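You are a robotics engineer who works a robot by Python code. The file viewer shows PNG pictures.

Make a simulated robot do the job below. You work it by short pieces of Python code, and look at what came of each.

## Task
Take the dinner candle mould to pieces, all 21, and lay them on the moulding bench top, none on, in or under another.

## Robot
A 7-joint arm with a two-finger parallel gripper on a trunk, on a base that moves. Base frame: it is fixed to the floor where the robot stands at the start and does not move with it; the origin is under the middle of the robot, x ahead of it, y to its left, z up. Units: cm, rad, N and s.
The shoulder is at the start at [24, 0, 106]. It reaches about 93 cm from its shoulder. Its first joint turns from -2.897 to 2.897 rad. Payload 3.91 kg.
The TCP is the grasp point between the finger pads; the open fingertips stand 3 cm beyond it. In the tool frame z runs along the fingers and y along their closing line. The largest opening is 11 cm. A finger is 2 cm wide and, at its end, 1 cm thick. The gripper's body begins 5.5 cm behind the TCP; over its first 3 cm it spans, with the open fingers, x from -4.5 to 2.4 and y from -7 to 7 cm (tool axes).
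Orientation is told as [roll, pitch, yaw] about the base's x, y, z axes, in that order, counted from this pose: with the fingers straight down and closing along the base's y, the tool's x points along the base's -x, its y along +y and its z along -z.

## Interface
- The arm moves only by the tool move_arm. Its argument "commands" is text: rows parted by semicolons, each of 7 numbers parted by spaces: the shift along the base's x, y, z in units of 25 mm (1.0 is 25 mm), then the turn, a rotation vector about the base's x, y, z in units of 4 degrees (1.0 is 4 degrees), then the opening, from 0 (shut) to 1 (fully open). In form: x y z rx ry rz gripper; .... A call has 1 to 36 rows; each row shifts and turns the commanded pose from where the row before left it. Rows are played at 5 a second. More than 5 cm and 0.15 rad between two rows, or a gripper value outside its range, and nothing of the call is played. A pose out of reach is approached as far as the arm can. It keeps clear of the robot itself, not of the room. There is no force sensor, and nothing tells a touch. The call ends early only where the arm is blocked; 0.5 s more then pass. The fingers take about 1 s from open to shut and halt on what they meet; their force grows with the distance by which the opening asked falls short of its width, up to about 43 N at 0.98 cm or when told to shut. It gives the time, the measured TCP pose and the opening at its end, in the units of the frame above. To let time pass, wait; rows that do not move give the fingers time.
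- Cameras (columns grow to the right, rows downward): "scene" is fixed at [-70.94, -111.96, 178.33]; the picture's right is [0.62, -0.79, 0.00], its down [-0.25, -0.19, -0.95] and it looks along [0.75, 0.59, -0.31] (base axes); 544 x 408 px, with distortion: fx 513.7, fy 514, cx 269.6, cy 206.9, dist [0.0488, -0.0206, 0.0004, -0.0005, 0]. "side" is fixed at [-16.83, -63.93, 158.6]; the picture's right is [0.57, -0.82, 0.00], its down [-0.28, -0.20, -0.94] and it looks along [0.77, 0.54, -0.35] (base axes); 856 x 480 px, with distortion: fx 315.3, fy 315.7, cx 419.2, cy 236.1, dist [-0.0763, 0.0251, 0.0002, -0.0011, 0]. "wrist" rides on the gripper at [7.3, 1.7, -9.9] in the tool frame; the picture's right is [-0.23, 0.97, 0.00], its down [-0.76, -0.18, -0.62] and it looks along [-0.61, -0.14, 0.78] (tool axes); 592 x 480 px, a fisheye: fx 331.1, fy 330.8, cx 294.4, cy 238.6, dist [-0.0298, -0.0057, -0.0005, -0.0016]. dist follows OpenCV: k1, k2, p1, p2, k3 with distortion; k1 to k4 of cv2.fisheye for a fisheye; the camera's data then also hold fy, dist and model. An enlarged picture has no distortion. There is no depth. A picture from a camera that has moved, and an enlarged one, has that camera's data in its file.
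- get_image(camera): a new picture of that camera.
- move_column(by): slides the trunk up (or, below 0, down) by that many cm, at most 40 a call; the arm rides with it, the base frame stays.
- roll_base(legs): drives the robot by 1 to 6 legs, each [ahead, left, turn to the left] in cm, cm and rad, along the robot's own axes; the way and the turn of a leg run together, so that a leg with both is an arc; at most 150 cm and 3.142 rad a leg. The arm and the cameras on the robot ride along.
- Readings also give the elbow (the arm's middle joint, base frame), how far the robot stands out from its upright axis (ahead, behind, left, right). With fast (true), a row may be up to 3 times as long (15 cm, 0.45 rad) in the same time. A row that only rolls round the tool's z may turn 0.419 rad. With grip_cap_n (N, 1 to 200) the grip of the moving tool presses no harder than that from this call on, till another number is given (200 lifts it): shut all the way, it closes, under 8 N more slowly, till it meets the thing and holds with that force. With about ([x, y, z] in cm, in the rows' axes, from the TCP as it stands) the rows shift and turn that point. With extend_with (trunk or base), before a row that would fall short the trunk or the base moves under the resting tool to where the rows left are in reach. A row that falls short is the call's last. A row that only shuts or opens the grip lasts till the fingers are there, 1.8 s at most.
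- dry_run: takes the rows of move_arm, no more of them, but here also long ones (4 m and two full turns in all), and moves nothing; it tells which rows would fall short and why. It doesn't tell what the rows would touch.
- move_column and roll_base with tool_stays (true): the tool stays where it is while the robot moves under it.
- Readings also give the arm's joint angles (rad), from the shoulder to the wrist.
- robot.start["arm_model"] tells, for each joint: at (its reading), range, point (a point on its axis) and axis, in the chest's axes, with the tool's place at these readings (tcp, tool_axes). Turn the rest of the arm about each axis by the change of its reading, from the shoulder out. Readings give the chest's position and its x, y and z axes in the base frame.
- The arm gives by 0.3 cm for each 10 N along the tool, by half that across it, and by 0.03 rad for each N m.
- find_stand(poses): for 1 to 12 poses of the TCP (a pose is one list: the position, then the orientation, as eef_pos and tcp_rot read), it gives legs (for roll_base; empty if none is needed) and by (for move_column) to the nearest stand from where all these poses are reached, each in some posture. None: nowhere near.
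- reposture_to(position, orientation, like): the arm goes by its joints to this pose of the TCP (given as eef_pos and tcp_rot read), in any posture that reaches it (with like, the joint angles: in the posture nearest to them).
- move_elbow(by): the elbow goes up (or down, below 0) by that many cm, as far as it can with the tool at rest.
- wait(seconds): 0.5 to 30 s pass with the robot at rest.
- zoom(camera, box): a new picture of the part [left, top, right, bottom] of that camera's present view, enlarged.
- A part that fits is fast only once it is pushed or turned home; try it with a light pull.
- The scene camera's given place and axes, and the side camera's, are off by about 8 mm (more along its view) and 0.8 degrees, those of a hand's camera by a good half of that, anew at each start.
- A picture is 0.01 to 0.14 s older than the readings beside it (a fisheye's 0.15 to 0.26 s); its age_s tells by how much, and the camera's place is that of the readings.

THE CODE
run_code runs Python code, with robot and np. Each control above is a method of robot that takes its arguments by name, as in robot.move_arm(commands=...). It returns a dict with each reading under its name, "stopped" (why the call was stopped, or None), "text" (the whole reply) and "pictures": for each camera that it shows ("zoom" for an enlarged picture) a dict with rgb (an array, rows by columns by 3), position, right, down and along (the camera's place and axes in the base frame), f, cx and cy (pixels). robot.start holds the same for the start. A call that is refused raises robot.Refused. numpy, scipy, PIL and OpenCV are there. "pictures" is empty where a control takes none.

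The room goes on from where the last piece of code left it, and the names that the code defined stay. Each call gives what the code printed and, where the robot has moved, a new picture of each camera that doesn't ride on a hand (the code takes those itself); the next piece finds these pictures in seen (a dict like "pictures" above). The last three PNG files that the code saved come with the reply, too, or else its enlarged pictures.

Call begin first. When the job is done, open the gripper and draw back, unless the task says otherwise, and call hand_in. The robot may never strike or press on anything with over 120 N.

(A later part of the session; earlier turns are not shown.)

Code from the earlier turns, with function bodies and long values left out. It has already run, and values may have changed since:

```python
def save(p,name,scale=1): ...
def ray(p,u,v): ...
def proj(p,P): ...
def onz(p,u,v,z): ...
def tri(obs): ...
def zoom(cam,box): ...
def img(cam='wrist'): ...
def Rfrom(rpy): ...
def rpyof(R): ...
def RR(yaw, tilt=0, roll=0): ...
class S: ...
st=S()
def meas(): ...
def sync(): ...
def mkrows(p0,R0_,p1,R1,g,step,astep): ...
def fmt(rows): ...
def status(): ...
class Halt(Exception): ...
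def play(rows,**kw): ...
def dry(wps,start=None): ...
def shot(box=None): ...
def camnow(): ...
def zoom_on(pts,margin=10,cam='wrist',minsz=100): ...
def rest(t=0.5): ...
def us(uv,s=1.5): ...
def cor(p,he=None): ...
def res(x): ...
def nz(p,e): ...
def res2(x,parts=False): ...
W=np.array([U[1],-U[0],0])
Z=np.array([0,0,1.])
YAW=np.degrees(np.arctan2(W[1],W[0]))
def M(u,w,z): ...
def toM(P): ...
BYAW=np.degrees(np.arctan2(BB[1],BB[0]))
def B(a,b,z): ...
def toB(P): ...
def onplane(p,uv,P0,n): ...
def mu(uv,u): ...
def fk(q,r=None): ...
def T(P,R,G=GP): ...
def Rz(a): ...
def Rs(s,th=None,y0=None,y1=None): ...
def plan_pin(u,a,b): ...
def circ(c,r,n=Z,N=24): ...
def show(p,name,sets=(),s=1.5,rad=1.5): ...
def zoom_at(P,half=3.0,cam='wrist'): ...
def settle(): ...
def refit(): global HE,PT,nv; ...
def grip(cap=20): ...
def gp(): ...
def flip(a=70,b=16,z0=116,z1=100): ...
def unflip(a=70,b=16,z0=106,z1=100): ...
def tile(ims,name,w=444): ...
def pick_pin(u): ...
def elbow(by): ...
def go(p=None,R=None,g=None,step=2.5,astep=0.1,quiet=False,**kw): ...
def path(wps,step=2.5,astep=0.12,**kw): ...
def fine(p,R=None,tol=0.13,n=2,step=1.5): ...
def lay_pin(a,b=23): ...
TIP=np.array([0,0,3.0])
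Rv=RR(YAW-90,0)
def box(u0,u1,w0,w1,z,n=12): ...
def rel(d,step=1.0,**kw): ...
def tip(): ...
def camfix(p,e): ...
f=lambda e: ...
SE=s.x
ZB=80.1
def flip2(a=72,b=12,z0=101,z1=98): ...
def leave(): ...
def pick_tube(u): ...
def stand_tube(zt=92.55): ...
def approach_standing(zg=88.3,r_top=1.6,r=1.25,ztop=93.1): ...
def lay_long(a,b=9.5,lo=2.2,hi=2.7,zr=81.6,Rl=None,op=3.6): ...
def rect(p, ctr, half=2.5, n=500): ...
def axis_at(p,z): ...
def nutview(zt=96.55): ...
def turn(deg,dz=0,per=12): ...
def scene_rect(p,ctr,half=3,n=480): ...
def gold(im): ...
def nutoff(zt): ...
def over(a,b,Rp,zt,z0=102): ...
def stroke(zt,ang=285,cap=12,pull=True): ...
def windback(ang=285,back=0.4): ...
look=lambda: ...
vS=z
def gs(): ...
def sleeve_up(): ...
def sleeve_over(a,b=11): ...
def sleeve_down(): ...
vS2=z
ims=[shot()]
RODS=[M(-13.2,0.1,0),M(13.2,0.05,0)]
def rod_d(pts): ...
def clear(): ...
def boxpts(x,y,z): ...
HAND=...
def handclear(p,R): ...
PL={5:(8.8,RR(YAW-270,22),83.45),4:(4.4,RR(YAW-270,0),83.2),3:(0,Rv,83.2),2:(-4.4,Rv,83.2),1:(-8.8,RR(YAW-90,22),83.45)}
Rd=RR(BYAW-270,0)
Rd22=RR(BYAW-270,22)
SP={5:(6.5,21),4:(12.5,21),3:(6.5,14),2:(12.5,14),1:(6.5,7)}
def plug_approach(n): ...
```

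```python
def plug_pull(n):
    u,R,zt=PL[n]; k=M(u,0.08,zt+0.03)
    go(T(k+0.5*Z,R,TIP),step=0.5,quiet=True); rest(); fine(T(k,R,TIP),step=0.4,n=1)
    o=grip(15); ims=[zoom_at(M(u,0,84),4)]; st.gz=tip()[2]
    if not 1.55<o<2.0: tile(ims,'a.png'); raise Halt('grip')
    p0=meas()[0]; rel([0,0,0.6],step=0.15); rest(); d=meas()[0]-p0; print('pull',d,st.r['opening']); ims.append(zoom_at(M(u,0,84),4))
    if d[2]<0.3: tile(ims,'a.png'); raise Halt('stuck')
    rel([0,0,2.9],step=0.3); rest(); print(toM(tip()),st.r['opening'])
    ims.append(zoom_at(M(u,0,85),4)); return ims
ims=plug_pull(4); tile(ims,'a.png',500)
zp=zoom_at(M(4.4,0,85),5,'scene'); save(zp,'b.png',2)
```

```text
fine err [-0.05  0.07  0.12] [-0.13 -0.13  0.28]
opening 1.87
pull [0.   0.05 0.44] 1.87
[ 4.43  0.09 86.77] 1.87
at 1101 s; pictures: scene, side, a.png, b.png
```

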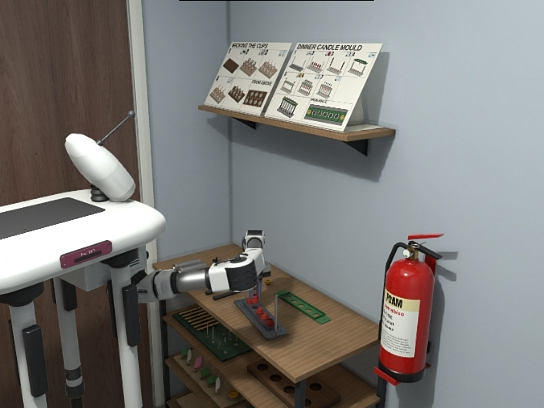

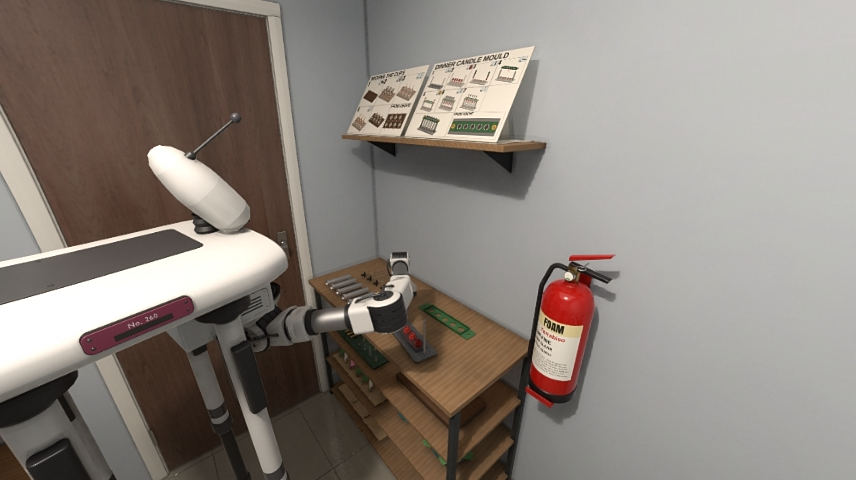

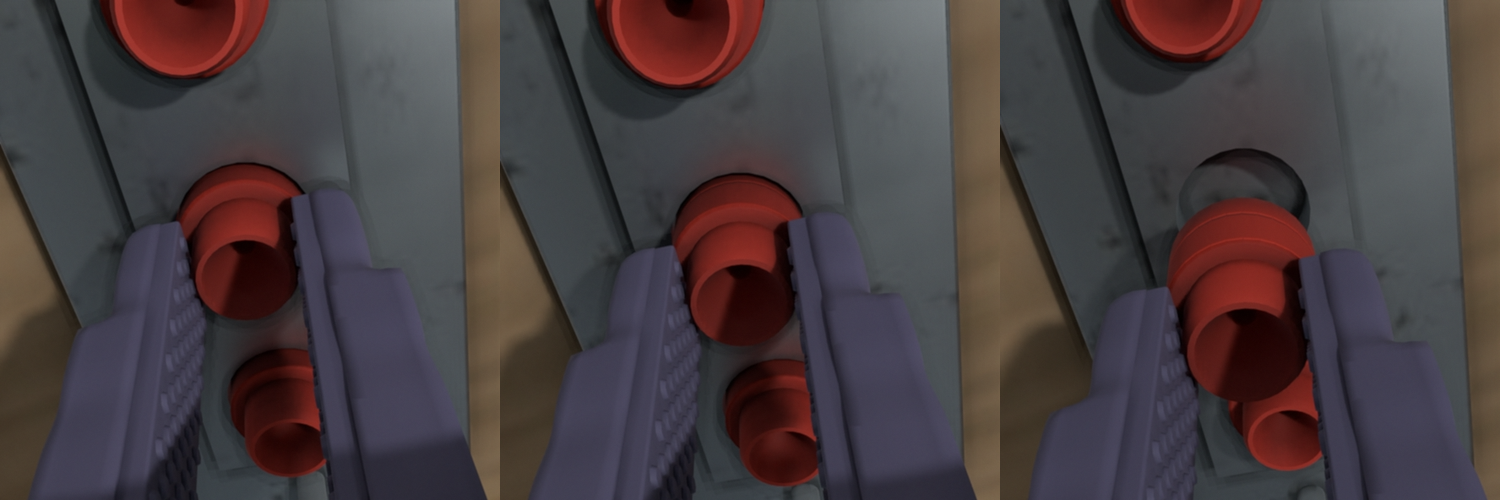

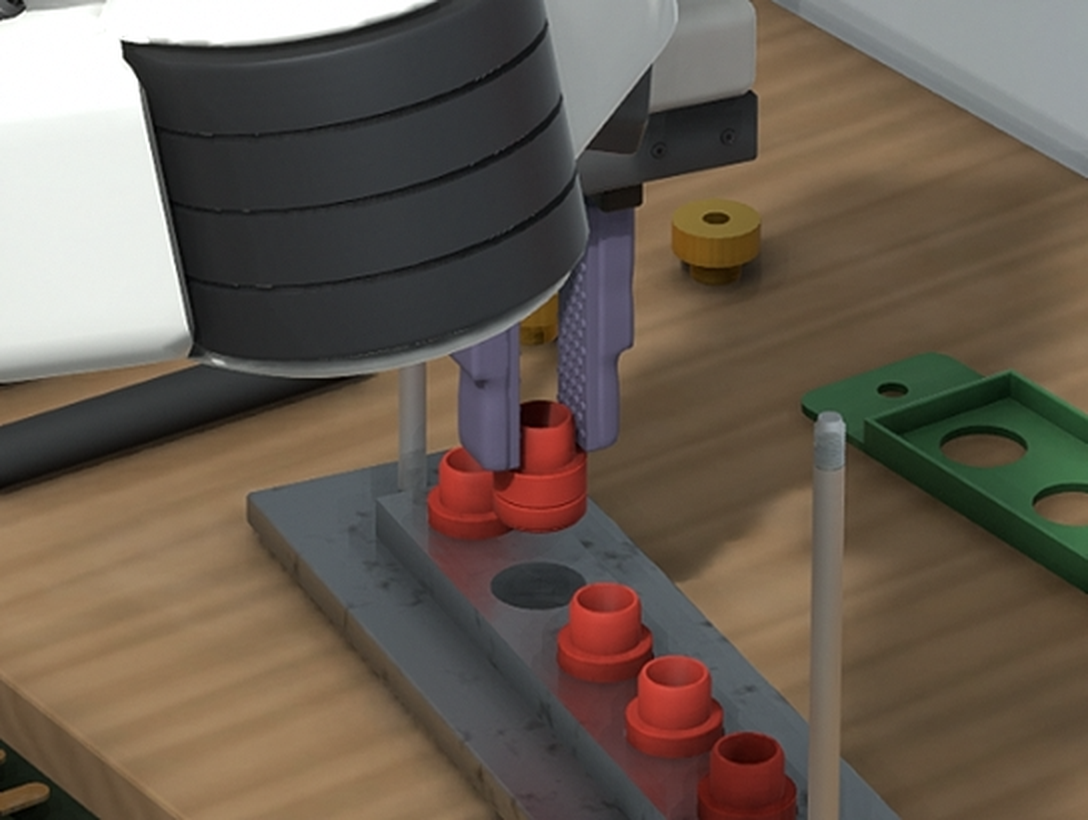

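```python
q=camfix(zp,SE); n_=np.array(zp['along'])*[1,1,0]; n_/=np.linalg.norm(n_); t=tip()
print([toM(onplane(q,us(uv,2),t-1.3*n_,n_)) for uv in [(541,478),(541,532)]],st.gz)
def plug_carry(n,mid=None):
    u,R,zt=PL[n]; a,b=SP[n]; R2=Rd22 if n in(1,5) else Rd
    go(T(M(u,0.08,101.5),R,TIP),step=2,quiet=True)
    w=[] if mid is None else [(T(M(min(u,-4),0,101.5),mid,TIP),mid)]
    path(w+[(T(B(9,14,101.5),R2,TIP),R2),(T(B(a,b,92),R2,TIP),R2)])
    print(clear(),handclear(*meas()))
    if clear().min()<4: raise Halt('near')
    st.zr=ZB+st.gz-81.45
    go(T(B(a,b,86),R2,TIP),quiet=True); print(clear(),handclear(*meas()))
    fine(T(B(a,b,st.zr+0.7),R2,TIP),n=1,step=1); print(clear(),st.r['opening'])
    if not 1.55<st.r['opening']<2.0: raise Halt('lost')
def plug_set():
    rel([0,0,st.zr-tip()[2]],step=0.2); rest(); t=tip(); print('release',toB(t))
    ims=[zoom_at(t,5,'scene')]
    go(g=3.2/11,quiet=True); rest(0.8); rel([0,0,4],step=1); rest()
    ims.append(zoom_at(t-Z,6)); return ims
plug_carry(4); save(zoom_at(tip(),5,'scene'),'a.png',2)
```

```text
[array([ 3.29, -0.53, 86.59]), array([ 3.3 , -0.54, 84.94])] 83.360002999999
tcp [ 64.68 -26.8   94.93] err [-0.16  0.04 -0.07] rot err [-0.13  0.39 -0.04] open 1.85 q [ 1.29  1.72 -1.52  1.22 -1.44  1.67  1.78] elb [ 29.26 -21.25 111.41] chest z 105.82 stopped None
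[25.1  23.1  18.37 16.13 12.86] 8.702814184004673
[23.97 21.97 16.03 12.15  9.94] 7.862739708148398
fine err [-0.11  0.06  0.05] [-0.15  0.1   0.08]
[23.65 21.65 15.1  10.13  8.77] 1.85
at 1111 s; pictures: scene, side, a.png
```

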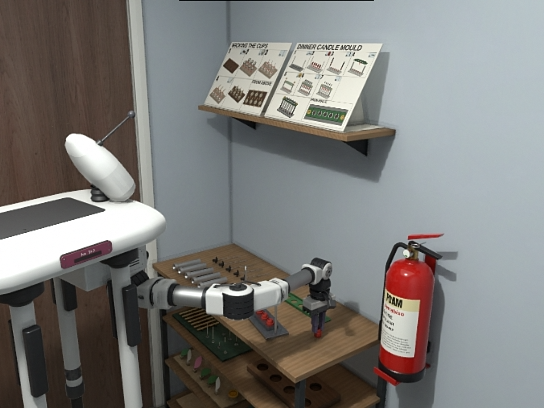

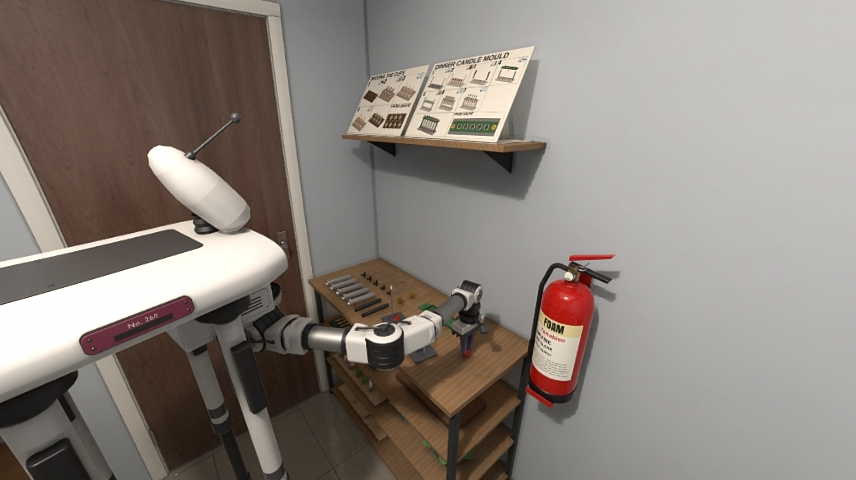

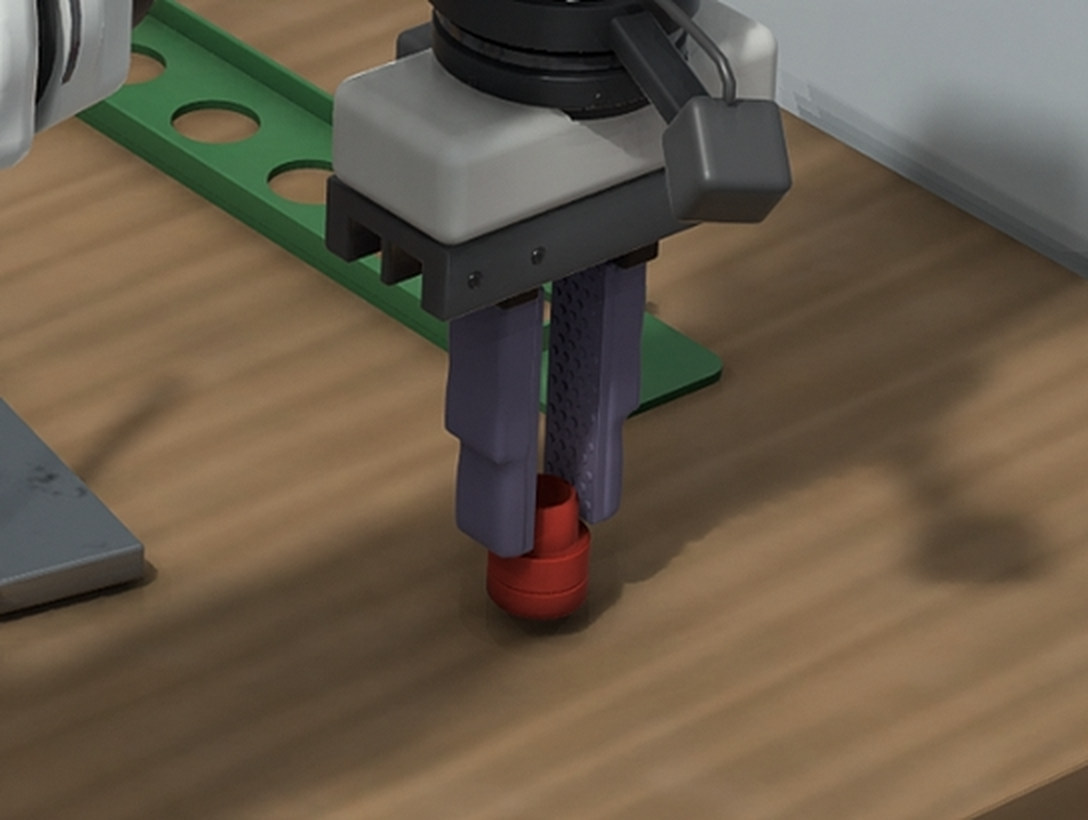

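```python
st.zr+=0.08
ims=plug_set(); tile(ims,'a.png',592)
def back_up(R2):
    t=toB(tip()); path([(T(B(t[0],t[1],92),st.R,TIP),st.R),(T(B(9,14,101.5),R2,TIP),R2)])
back_up(Rd)
go(T(M(0,0,101.5),PL[4][1],TIP),PL[4][1],quiet=True)
z=plug_approach(5); status()
```

```text
release [12.35 20.88 82.11]
tcp [ 56.99 -28.07 104.71] err [-0.18  0.31  0.21] rot err [-0.18 -0.01  0.02] open 3.17 q [ 1.49  1.84 -1.39  1.36 -1.34  1.8   1.76] elb [ 22.61 -22.47 116.01] chest z 105.94 stopped None
elbow [29.58, -18.97, 119.39] None tcp shift [-0.25  0.13  0.03]
[26.58 24.58 17.55 14.33  8.8 ] 3.013210480661251
fine err [-0.01  0.02 -0.01] [0.05 0.1  0.26]
[24.65 22.65 14.04  9.04  5.04] 2.5851822032602936
tcp [65.15  4.03 88.02] err [-0.01  0.02 -0.01] rot err [0.05 0.1  0.26] open 3.55 q [ 1.24  1.79 -1.7   1.88 -1.18  1.06  2.55] elb [ 30.87 -20.54 113.39] chest z 105.89 stopped None
at 1126 s; pictures: scene, side, a.png, b.png
```

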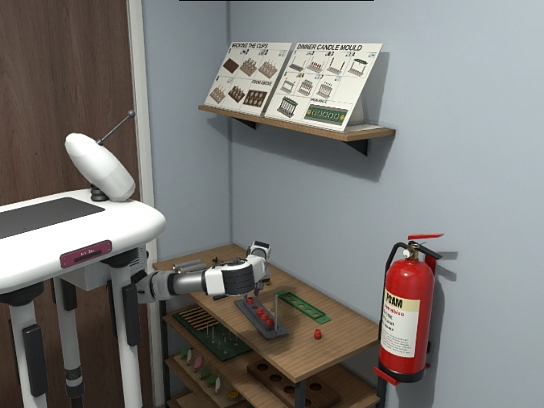

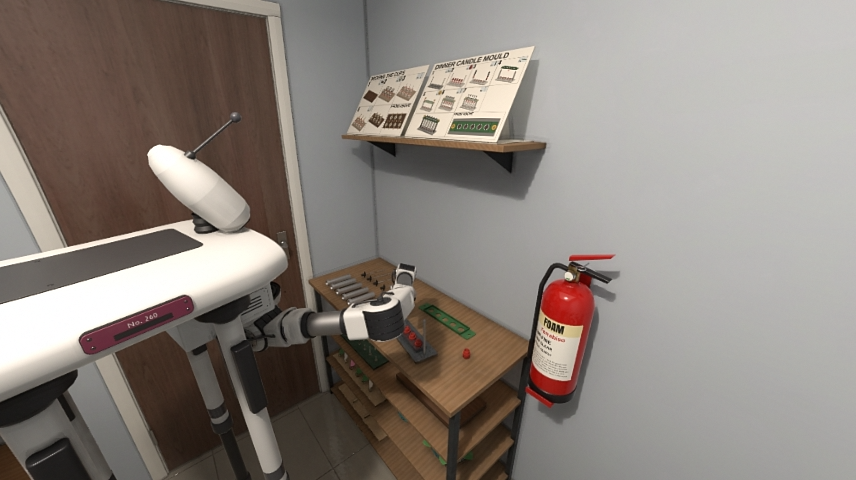

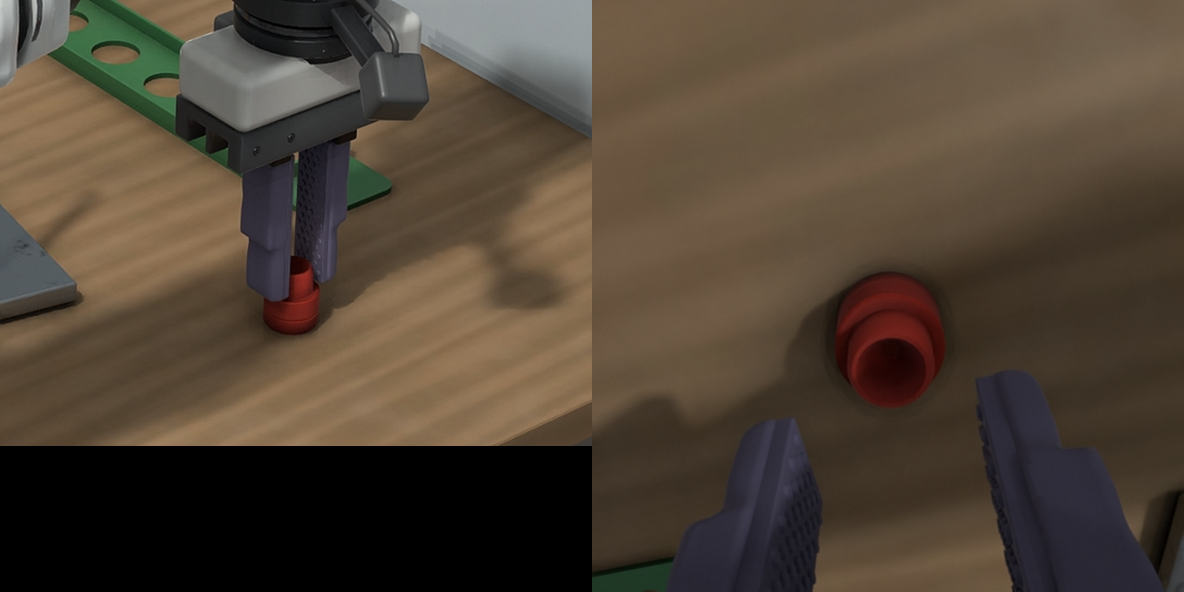

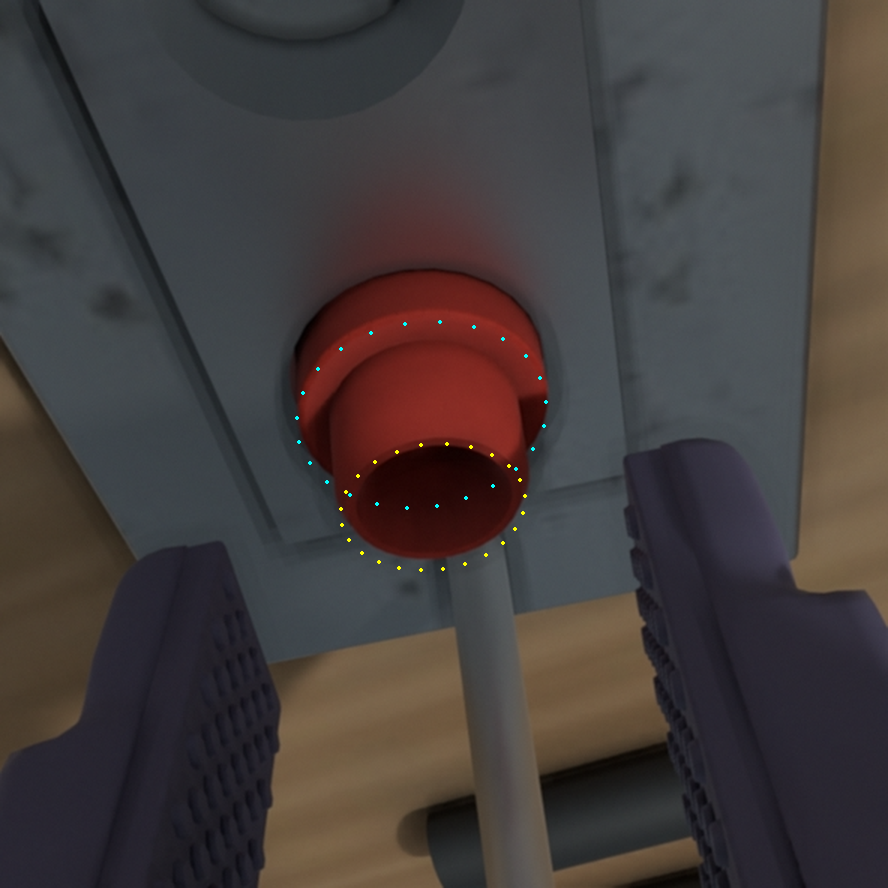

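```python
PL[5]=(8.75,PL[5][1],83.35)
ims=plug_pull(5); tile(ims,'a.png',500)
plug_carry(5); save(zoom_at(tip(),5,'scene'),'b.png',1.5); print(st.gz,toB(tip()))
```

```text
fine err [-0.03 -0.2   0.02] [-0.2  -0.02  0.01]
opening 1.91
pull [0.11 0.03 0.56] 1.91
[ 8.52  0.16 86.94] 1.91
tcp [ 63.26 -33.88  94.81] err [ 0.29 -0.17  0.03] rot err [ 0.1  -0.08 -0.46] open 1.91 q [ 1.21  1.69 -1.57  0.68 -1.11  1.75  1.37] elb [ 32.04 -20.32 110.25] chest z 105.86 stopped None
[22.05 20.05 19.4  20.4  20.56] 16.54645050561999
[21.99 19.99 18.2  18.44 18.46] 16.183175346441033
fine err [ 0.06 -0.02 -0.12] [-0.01 -0.05  0.11]
[21.26 19.26 17.19 17.27 18.02] 1.91
83.41735830077238 [ 6.5  21.06 82.65]
at 1146 s; pictures: scene, side, a.png, b.png
```

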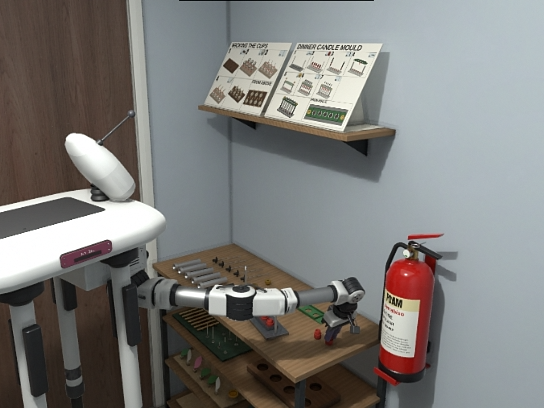

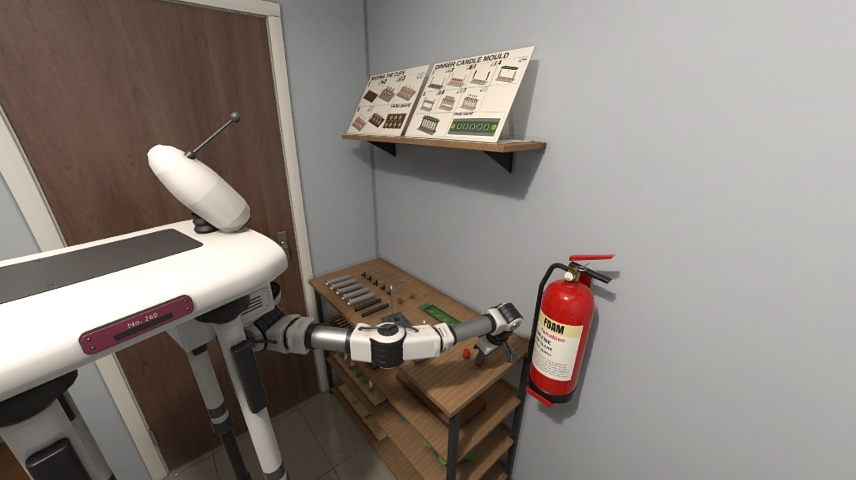

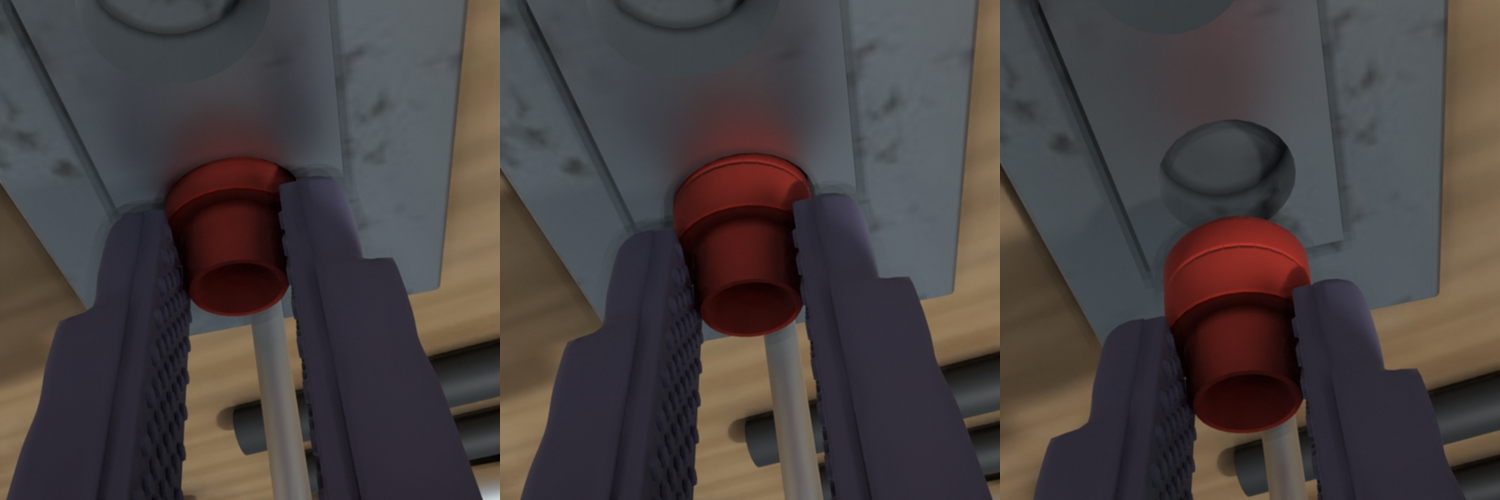

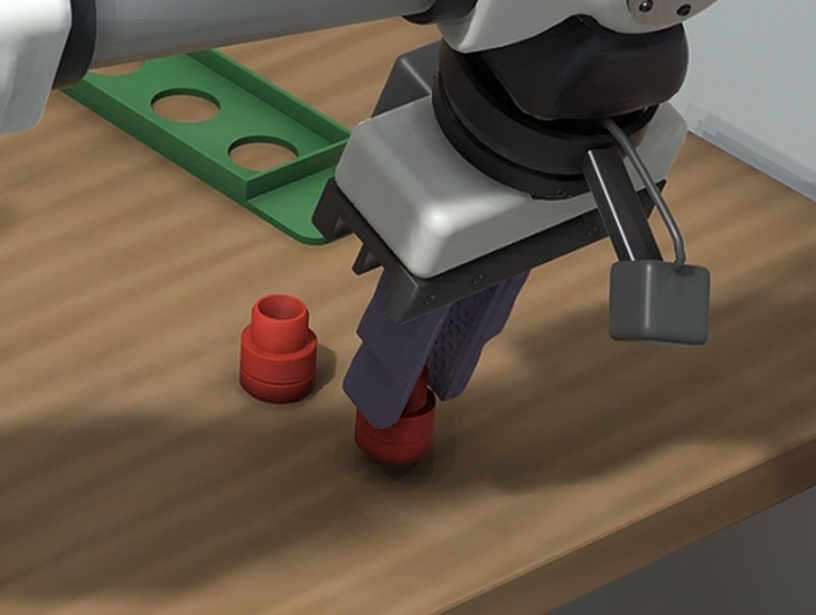

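```python
st.zr+=0.08
ims=plug_set()
back_up(Rd)
PL[3]=(0,PL[4][1],83.2)
go(T(M(0,0,101.5),PL[4][1],TIP),PL[4][1],quiet=True)
z=plug_approach(3)
ims+=plug_pull(3); 
plug_carry(3); ims.append(zoom_at(tip(),5,'scene')); print(st.gz,toB(tip())); tile(ims,'a.png',480)
```

```text
release [ 6.56 21.02 82.14]
tcp [ 57.15 -28.55 104.46] err [-0.02 -0.17 -0.04] rot err [-0.15  0.1   0.08] open 3.17 q [ 1.49  1.96 -1.54  1.34 -1.2   1.68  1.72] elb [ 22.03 -20.85 119.71] chest z 105.85 stopped None
[27.02 25.02 18.38 15.59 11.57] 6.806663099508664
fine err [-0.02  0.04  0.06] [-0.15  0.07  0.16]
[24.66 22.66 14.33  9.93  7.8 ] 3.4072435347500942
fine err [ 0.11  0.08 -0.08] [-0.44  0.02 -0.18]
opening 1.87
pull [-0.02 -0.06  0.74] 1.86
[ 0.05  0.33 86.56] 1.86
tcp [ 56.54 -30.77  94.96] err [ 0.03  0.03 -0.04] rot err [ 0.29 -0.26  0.08] open 1.86 q [ 1.52  1.74 -1.52  1.4  -1.41  1.65  1.72] elb [ 21.41 -23.34 112.18] chest z 105.93 stopped None
[32.57 30.84 25.44 19.37 13.73] 10.997401876382789
[31.8  29.95 23.58 15.26 10.76] 10.188391503541137
fine err [ 0.12 -0.17  0.03] [-0.03  0.13  0.08]
[31.32 29.44 22.68 13.35  9.87] 1.86
83.140074999375 [ 6.36 14.15 82.52]
at 1181 s; pictures: scene, side, b.png, a.png
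```

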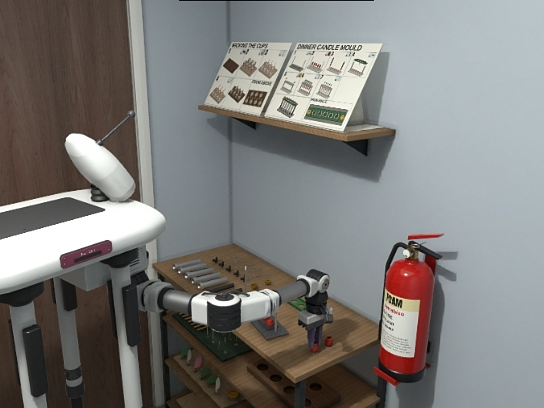

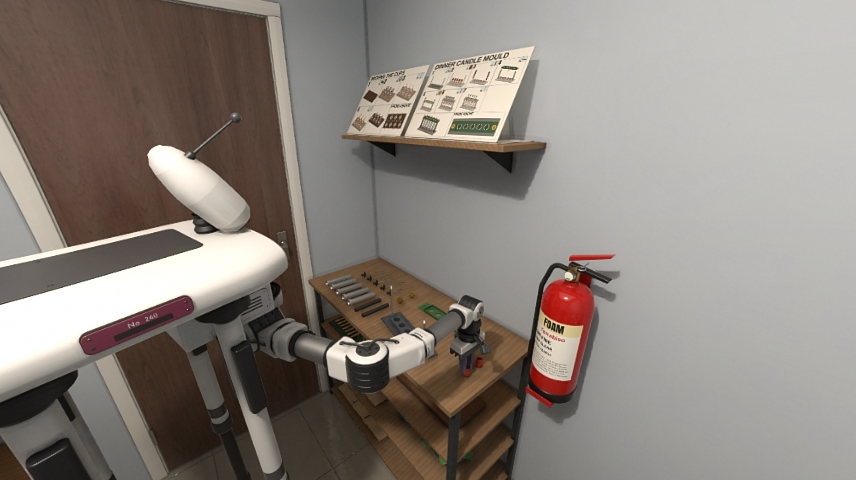

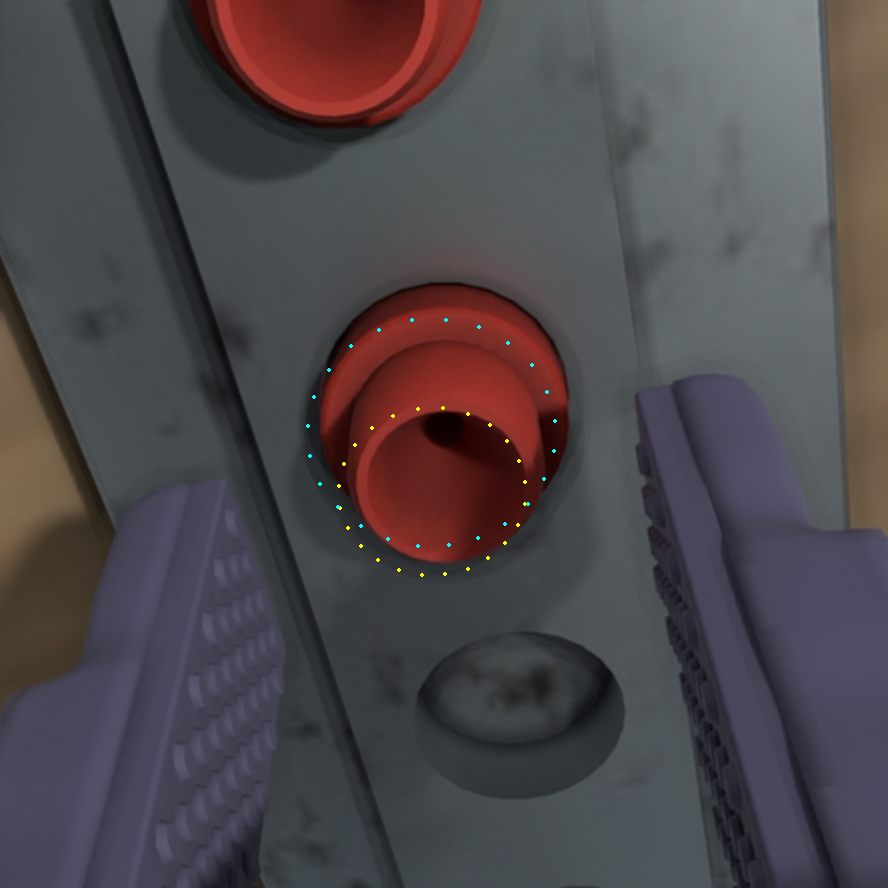

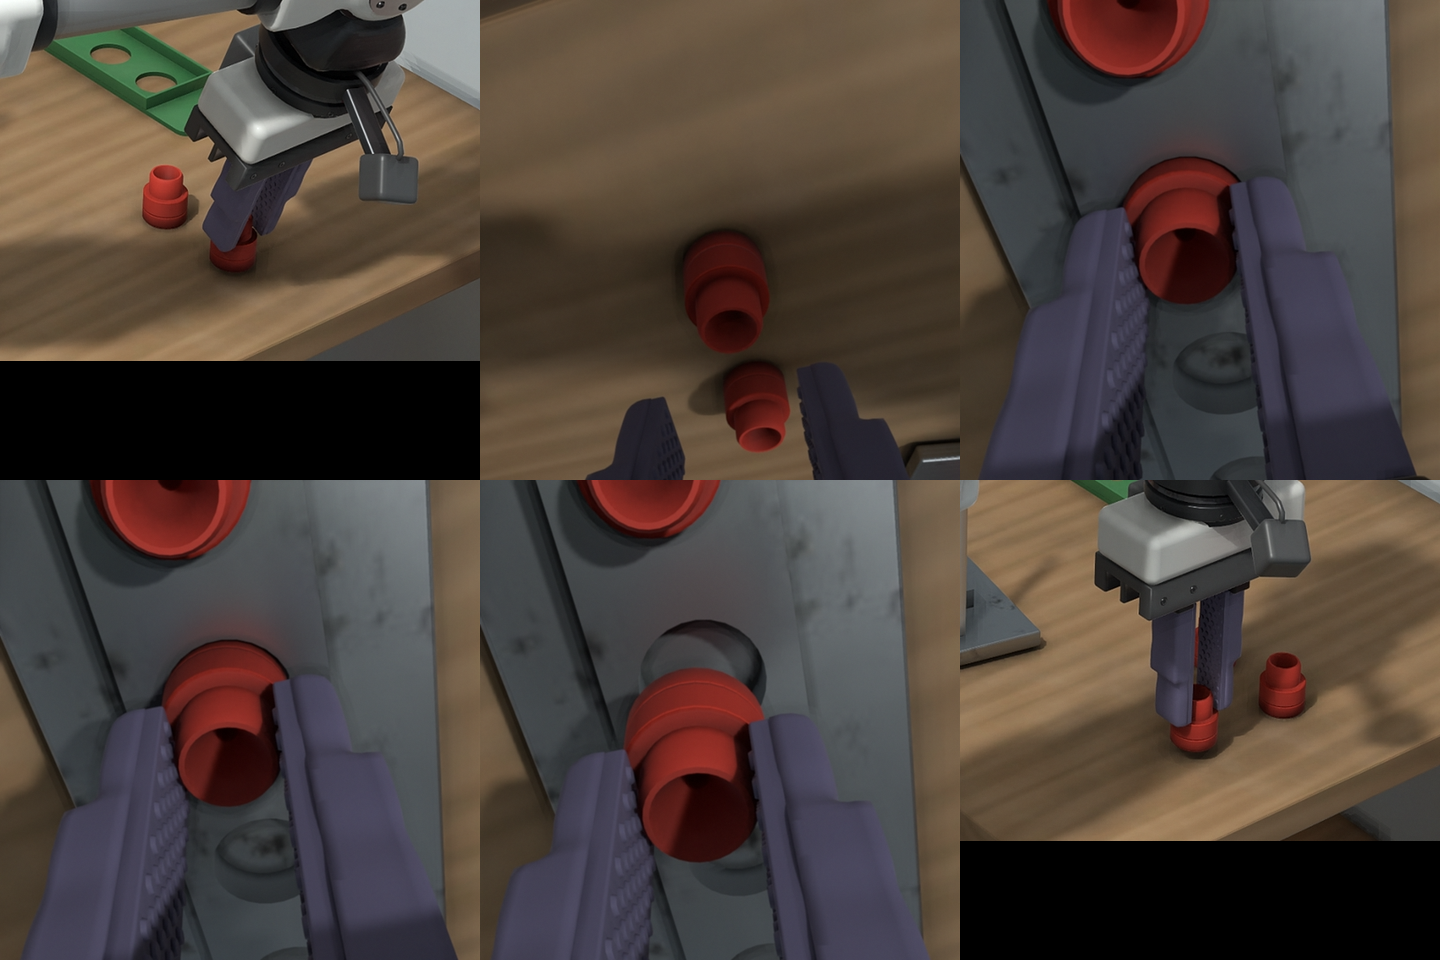

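```python
st.zr+=0.15
ims=plug_set(); tile(ims,'a.png',592)
back_up(Rd)
Rm=RR(-200,0)
path([(T(M(-10,0,101.5),Rm,TIP),Rm),(T(M(-4.4,0,101.5),Rv,TIP),Rv)])
SP[2]=(12.5,7)
z=plug_approach(2); status()
```

```text
release [ 6.57 13.95 82.04]
tcp [ 57.03 -28.54 104.64] err [-0.14 -0.16  0.14] rot err [-0.03  0.13  0.08] open 3.19 q [ 1.48  1.88 -1.43  1.34 -1.3   1.77  1.74] elb [ 22.58 -21.67 116.9 ] chest z 105.66 stopped None
tcp [ 59.96  -6.61 104.31] err [ 0.13  0.22 -0.19] rot err [ 0.39 -0.12  0.14] open 3.19 q [ 1.32  1.81 -1.28  1.76 -1.26  1.8  -0.61] elb [ 27.96 -20.87 115.69] chest z 105.9 stopped None
[27.7  25.7  18.37 14.01  8.64] 5.269165537292608
fine err [ 0.04 -0.03 -0.06] [ 0.23 -0.05 -0.09]
[26.17 24.17 15.12  7.87  3.82] 3.4075128005221105
tcp [59.94 -6.89 87.94] err [ 0.04 -0.03 -0.06] rot err [ 0.23 -0.05 -0.09] open 3.57 q [ 1.35  1.67 -1.58  1.89 -1.47  1.53 -0.59] elb [ 27.3  -22.34 109.68] chest z 105.75 stopped None
at 1198 s; pictures: scene, side, a.png, b.png
```

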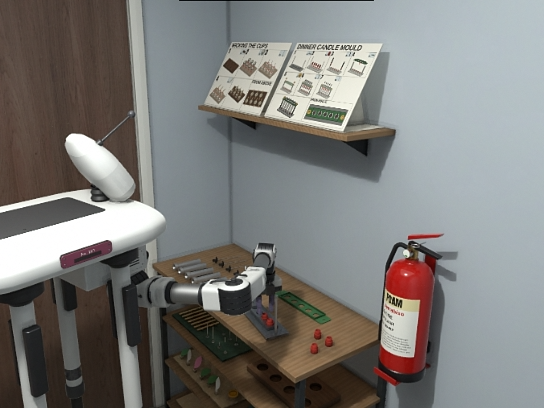

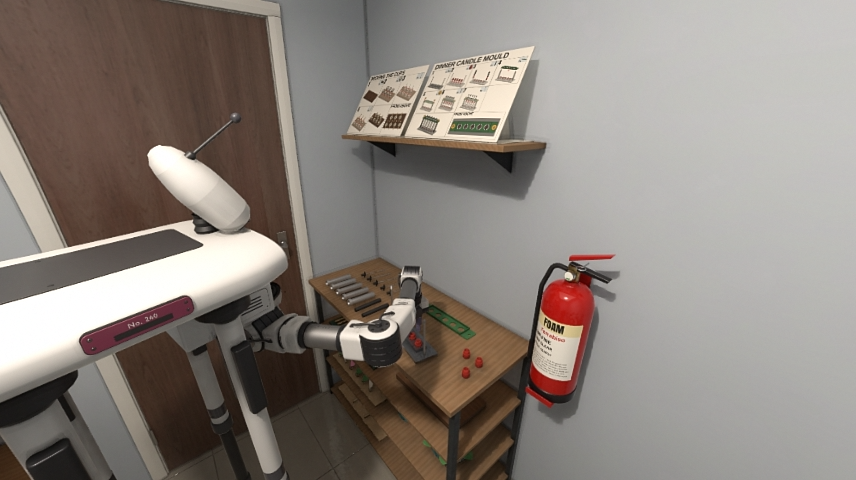

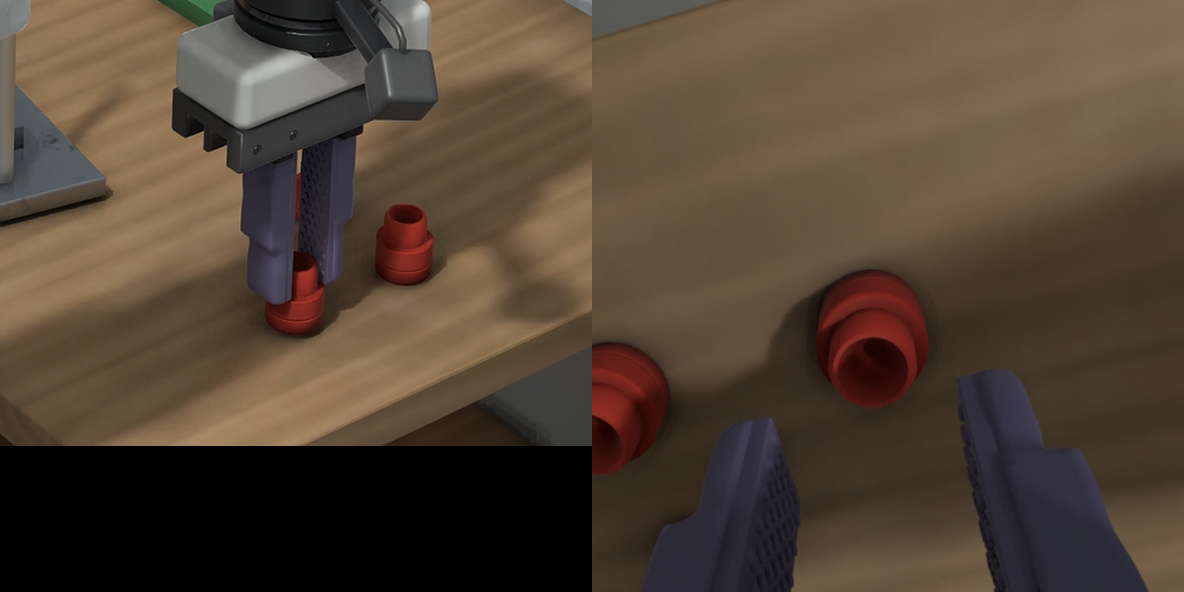

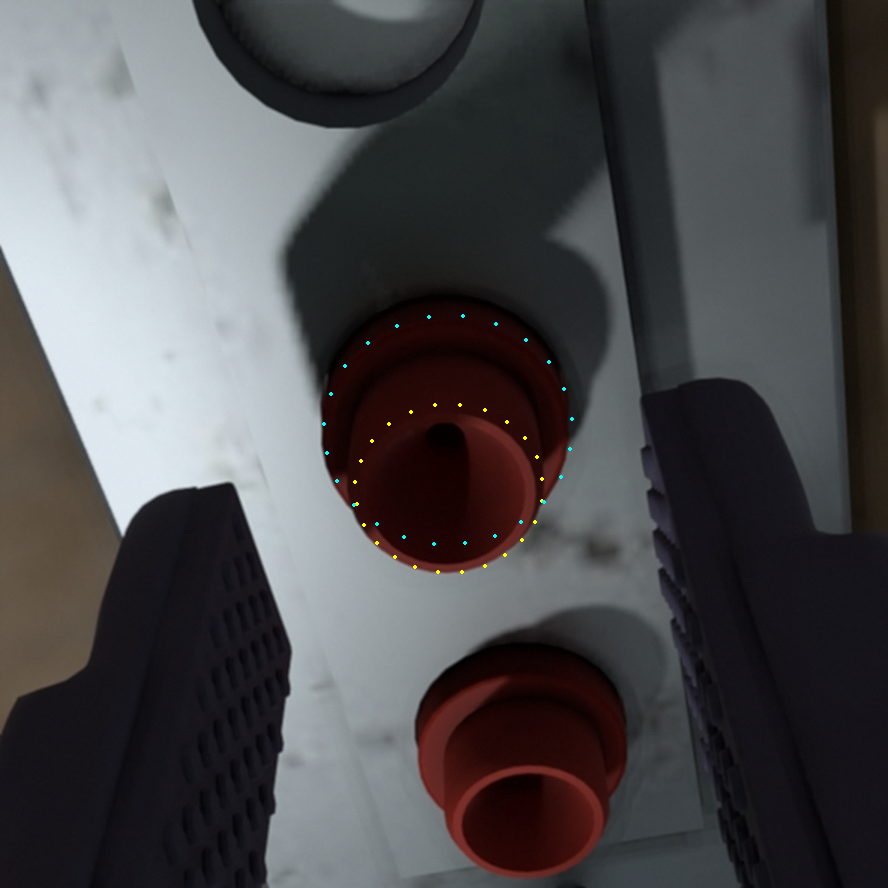

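```python
ims=plug_pull(2)
plug_carry(2,mid=Rm); ims.append(zoom_at(tip(),5,'scene')); print(st.gz,toB(tip())); tile(ims,'a.png',480)
```

```text
fine err [ 0.04 -0.13  0.  ] [ 0.13  0.26 -0.26]
opening 1.89
pull [-0.03  0.01  0.41] 1.89
[-4.53  0.1  86.66] 1.88
tcp [ 51.43 -23.17  94.7 ] err [ 0.1  0.  -0.3] rot err [ 0.05  0.4  -0.15] open 1.88 q [ 1.69  1.88 -1.58  1.78 -1.26  1.51  1.92] elb [ 15.55 -22.73 117.16] chest z 105.78 stopped None
[38.01 37.73 30.03 15.83  8.89] 5.450743431916233
[37.36 36.78 28.22 11.06  5.09] 3.9856402227115555
fine err [-0.02  0.05  0.04] [-0.1  -0.15 -0.15]
[36.77 35.96 27.02  8.27  3.59] 1.88
83.24004349984487 [12.54  6.98 82.63]
at 1220 s; pictures: scene, side, a.png
```

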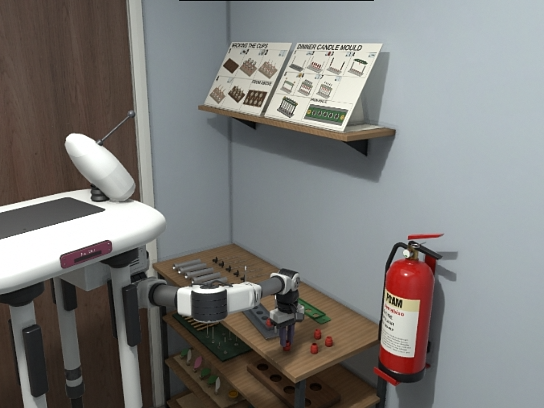

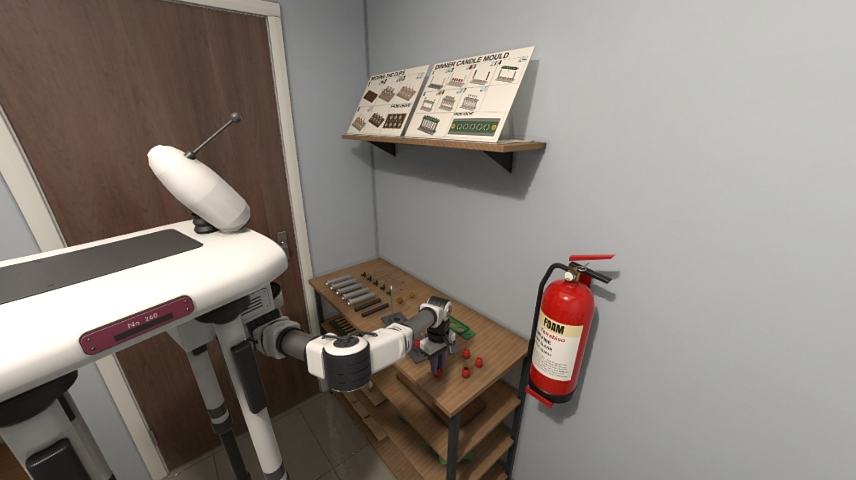

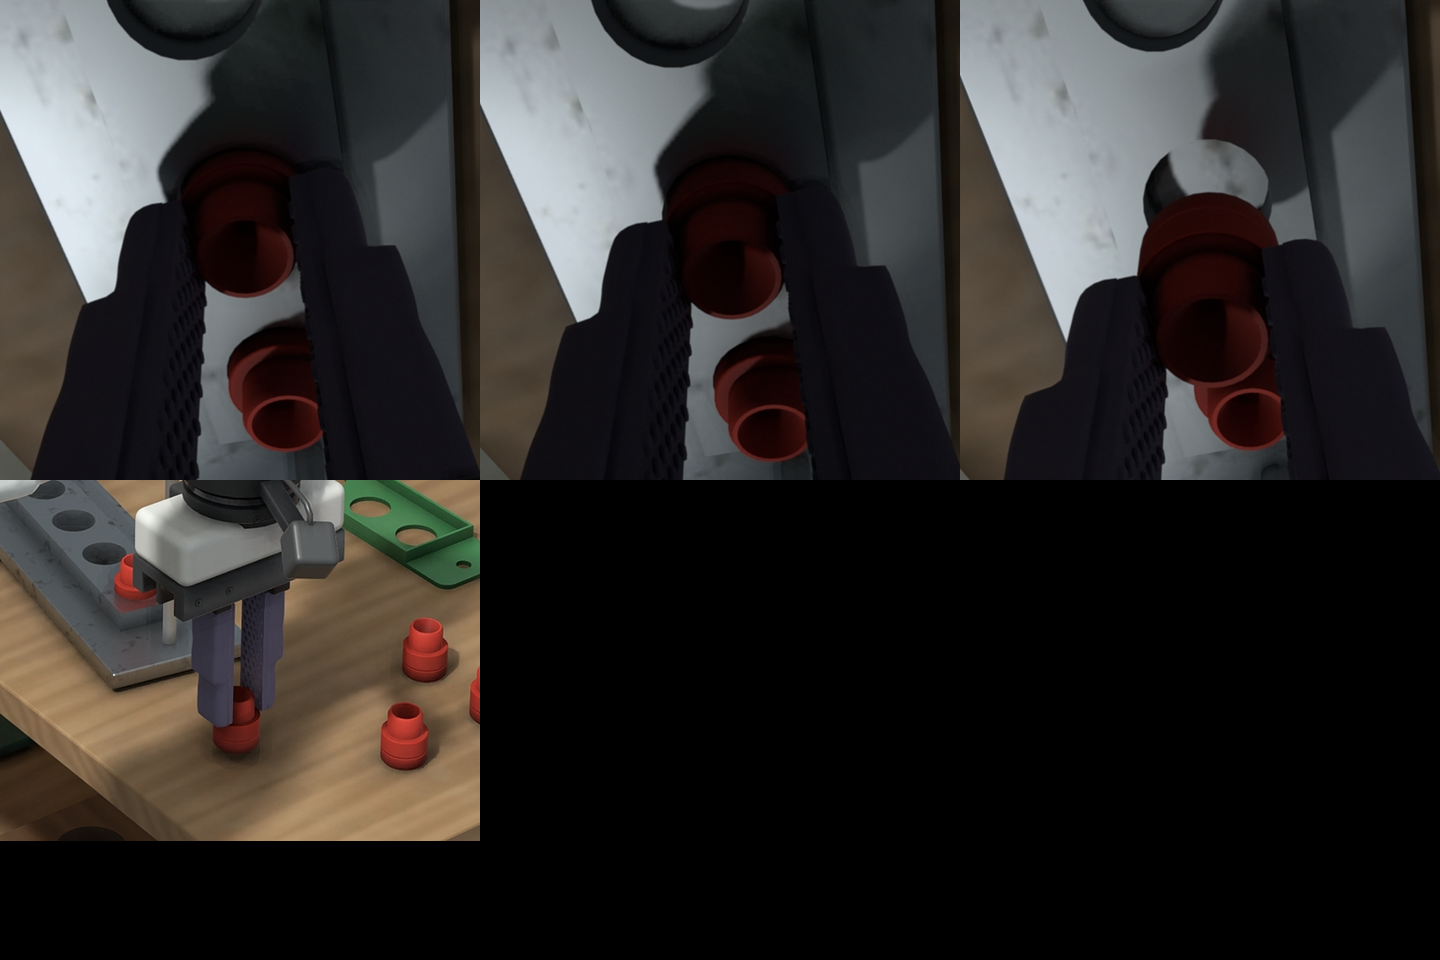

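```python
st.zr+=0.08
ims=plug_set(); tile(ims,'a.png',592)
back_up(Rd)
path([(T(M(-10,0,101.5),Rm,TIP),Rm),(T(M(-8.8,0,101.5),Rv,TIP),Rv)])
PL[1]=(-8.8,RR(YAW-90,22),83.38); u,R,zt=PL[1]
r=dry([(T(M(u,0,100),R,TIP),R),(T(M(u,0,zt),R,TIP),R),(T(M(u,0,101.5),R,TIP),R),(T(M(u,0,101.5),RR(-200,22),TIP),RR(-200,22)),(T(B(9,14,101.5),Rd22,TIP),Rd22),(T(B(6.5,7,92),Rd22,TIP),Rd22),(T(B(6.5,7,82),Rd22,TIP),Rd22)])
```

```text
release [12.4   7.04 82.02]
tcp [ 57.35 -28.42 104.58] err [ 0.18 -0.04  0.08] rot err [ 0.04 -0.07  0.42] open 3.17 q [ 1.49  1.96 -1.54  1.34 -1.19  1.68  1.71] elb [ 22.16 -21.   119.78] chest z 106.05 stopped None
tcp [ 57.52 -10.88 104.34] err [-0.4  -0.09 -0.16] rot err [ 0.23 -0.3  -0.21] open 3.17 q [ 1.44  1.83 -1.29  1.77 -1.25  1.77 -0.71] elb [ 23.85 -21.7  116.5 ] chest z 105.93 stopped None
every row is in reach
at 1232 s; pictures: scene, side, a.png
```

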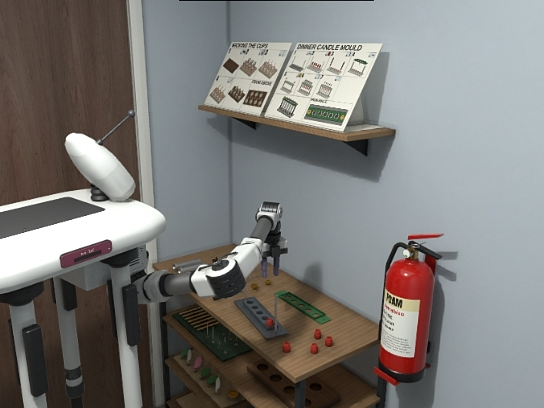

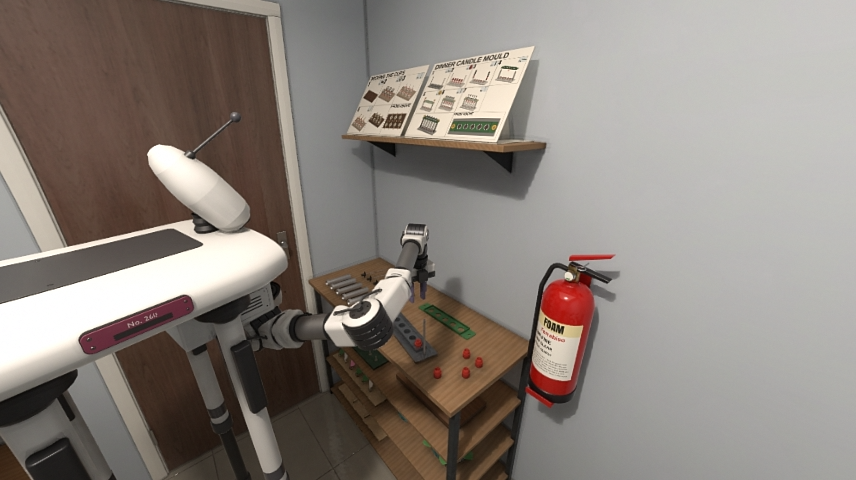

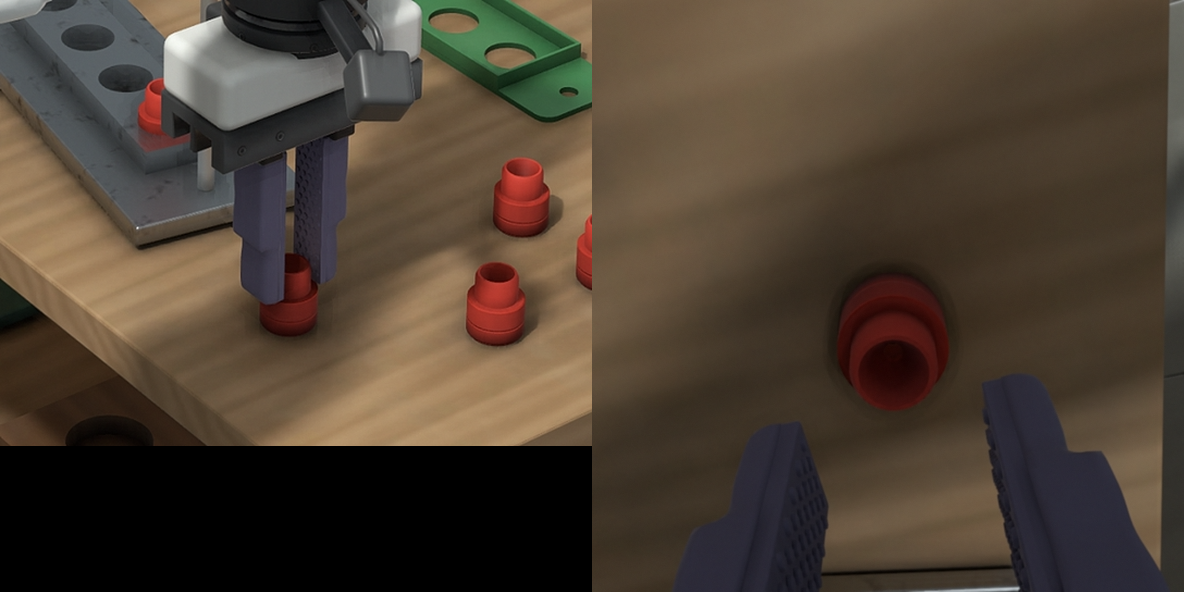

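```python
z=plug_approach(1); status()
```

```text
[26.94 24.94 17.93 14.54  9.13] 3.350341412547102
fine err [0.   0.01 0.06] [ 0.17  0.09 -0.04]
[24.62 22.62 13.97  8.81  4.97] 2.5956908371551677
tcp [58.48 -9.8  88.02] err [0.   0.01 0.06] rot err [ 0.17  0.09 -0.04] open 3.56 q [ 1.24  1.79 -1.71  1.88 -1.58  1.71 -0.51] elb [ 30.75 -20.31 113.34] chest z 105.93 stopped None
at 1237 s; pictures: scene, side, b.png
```

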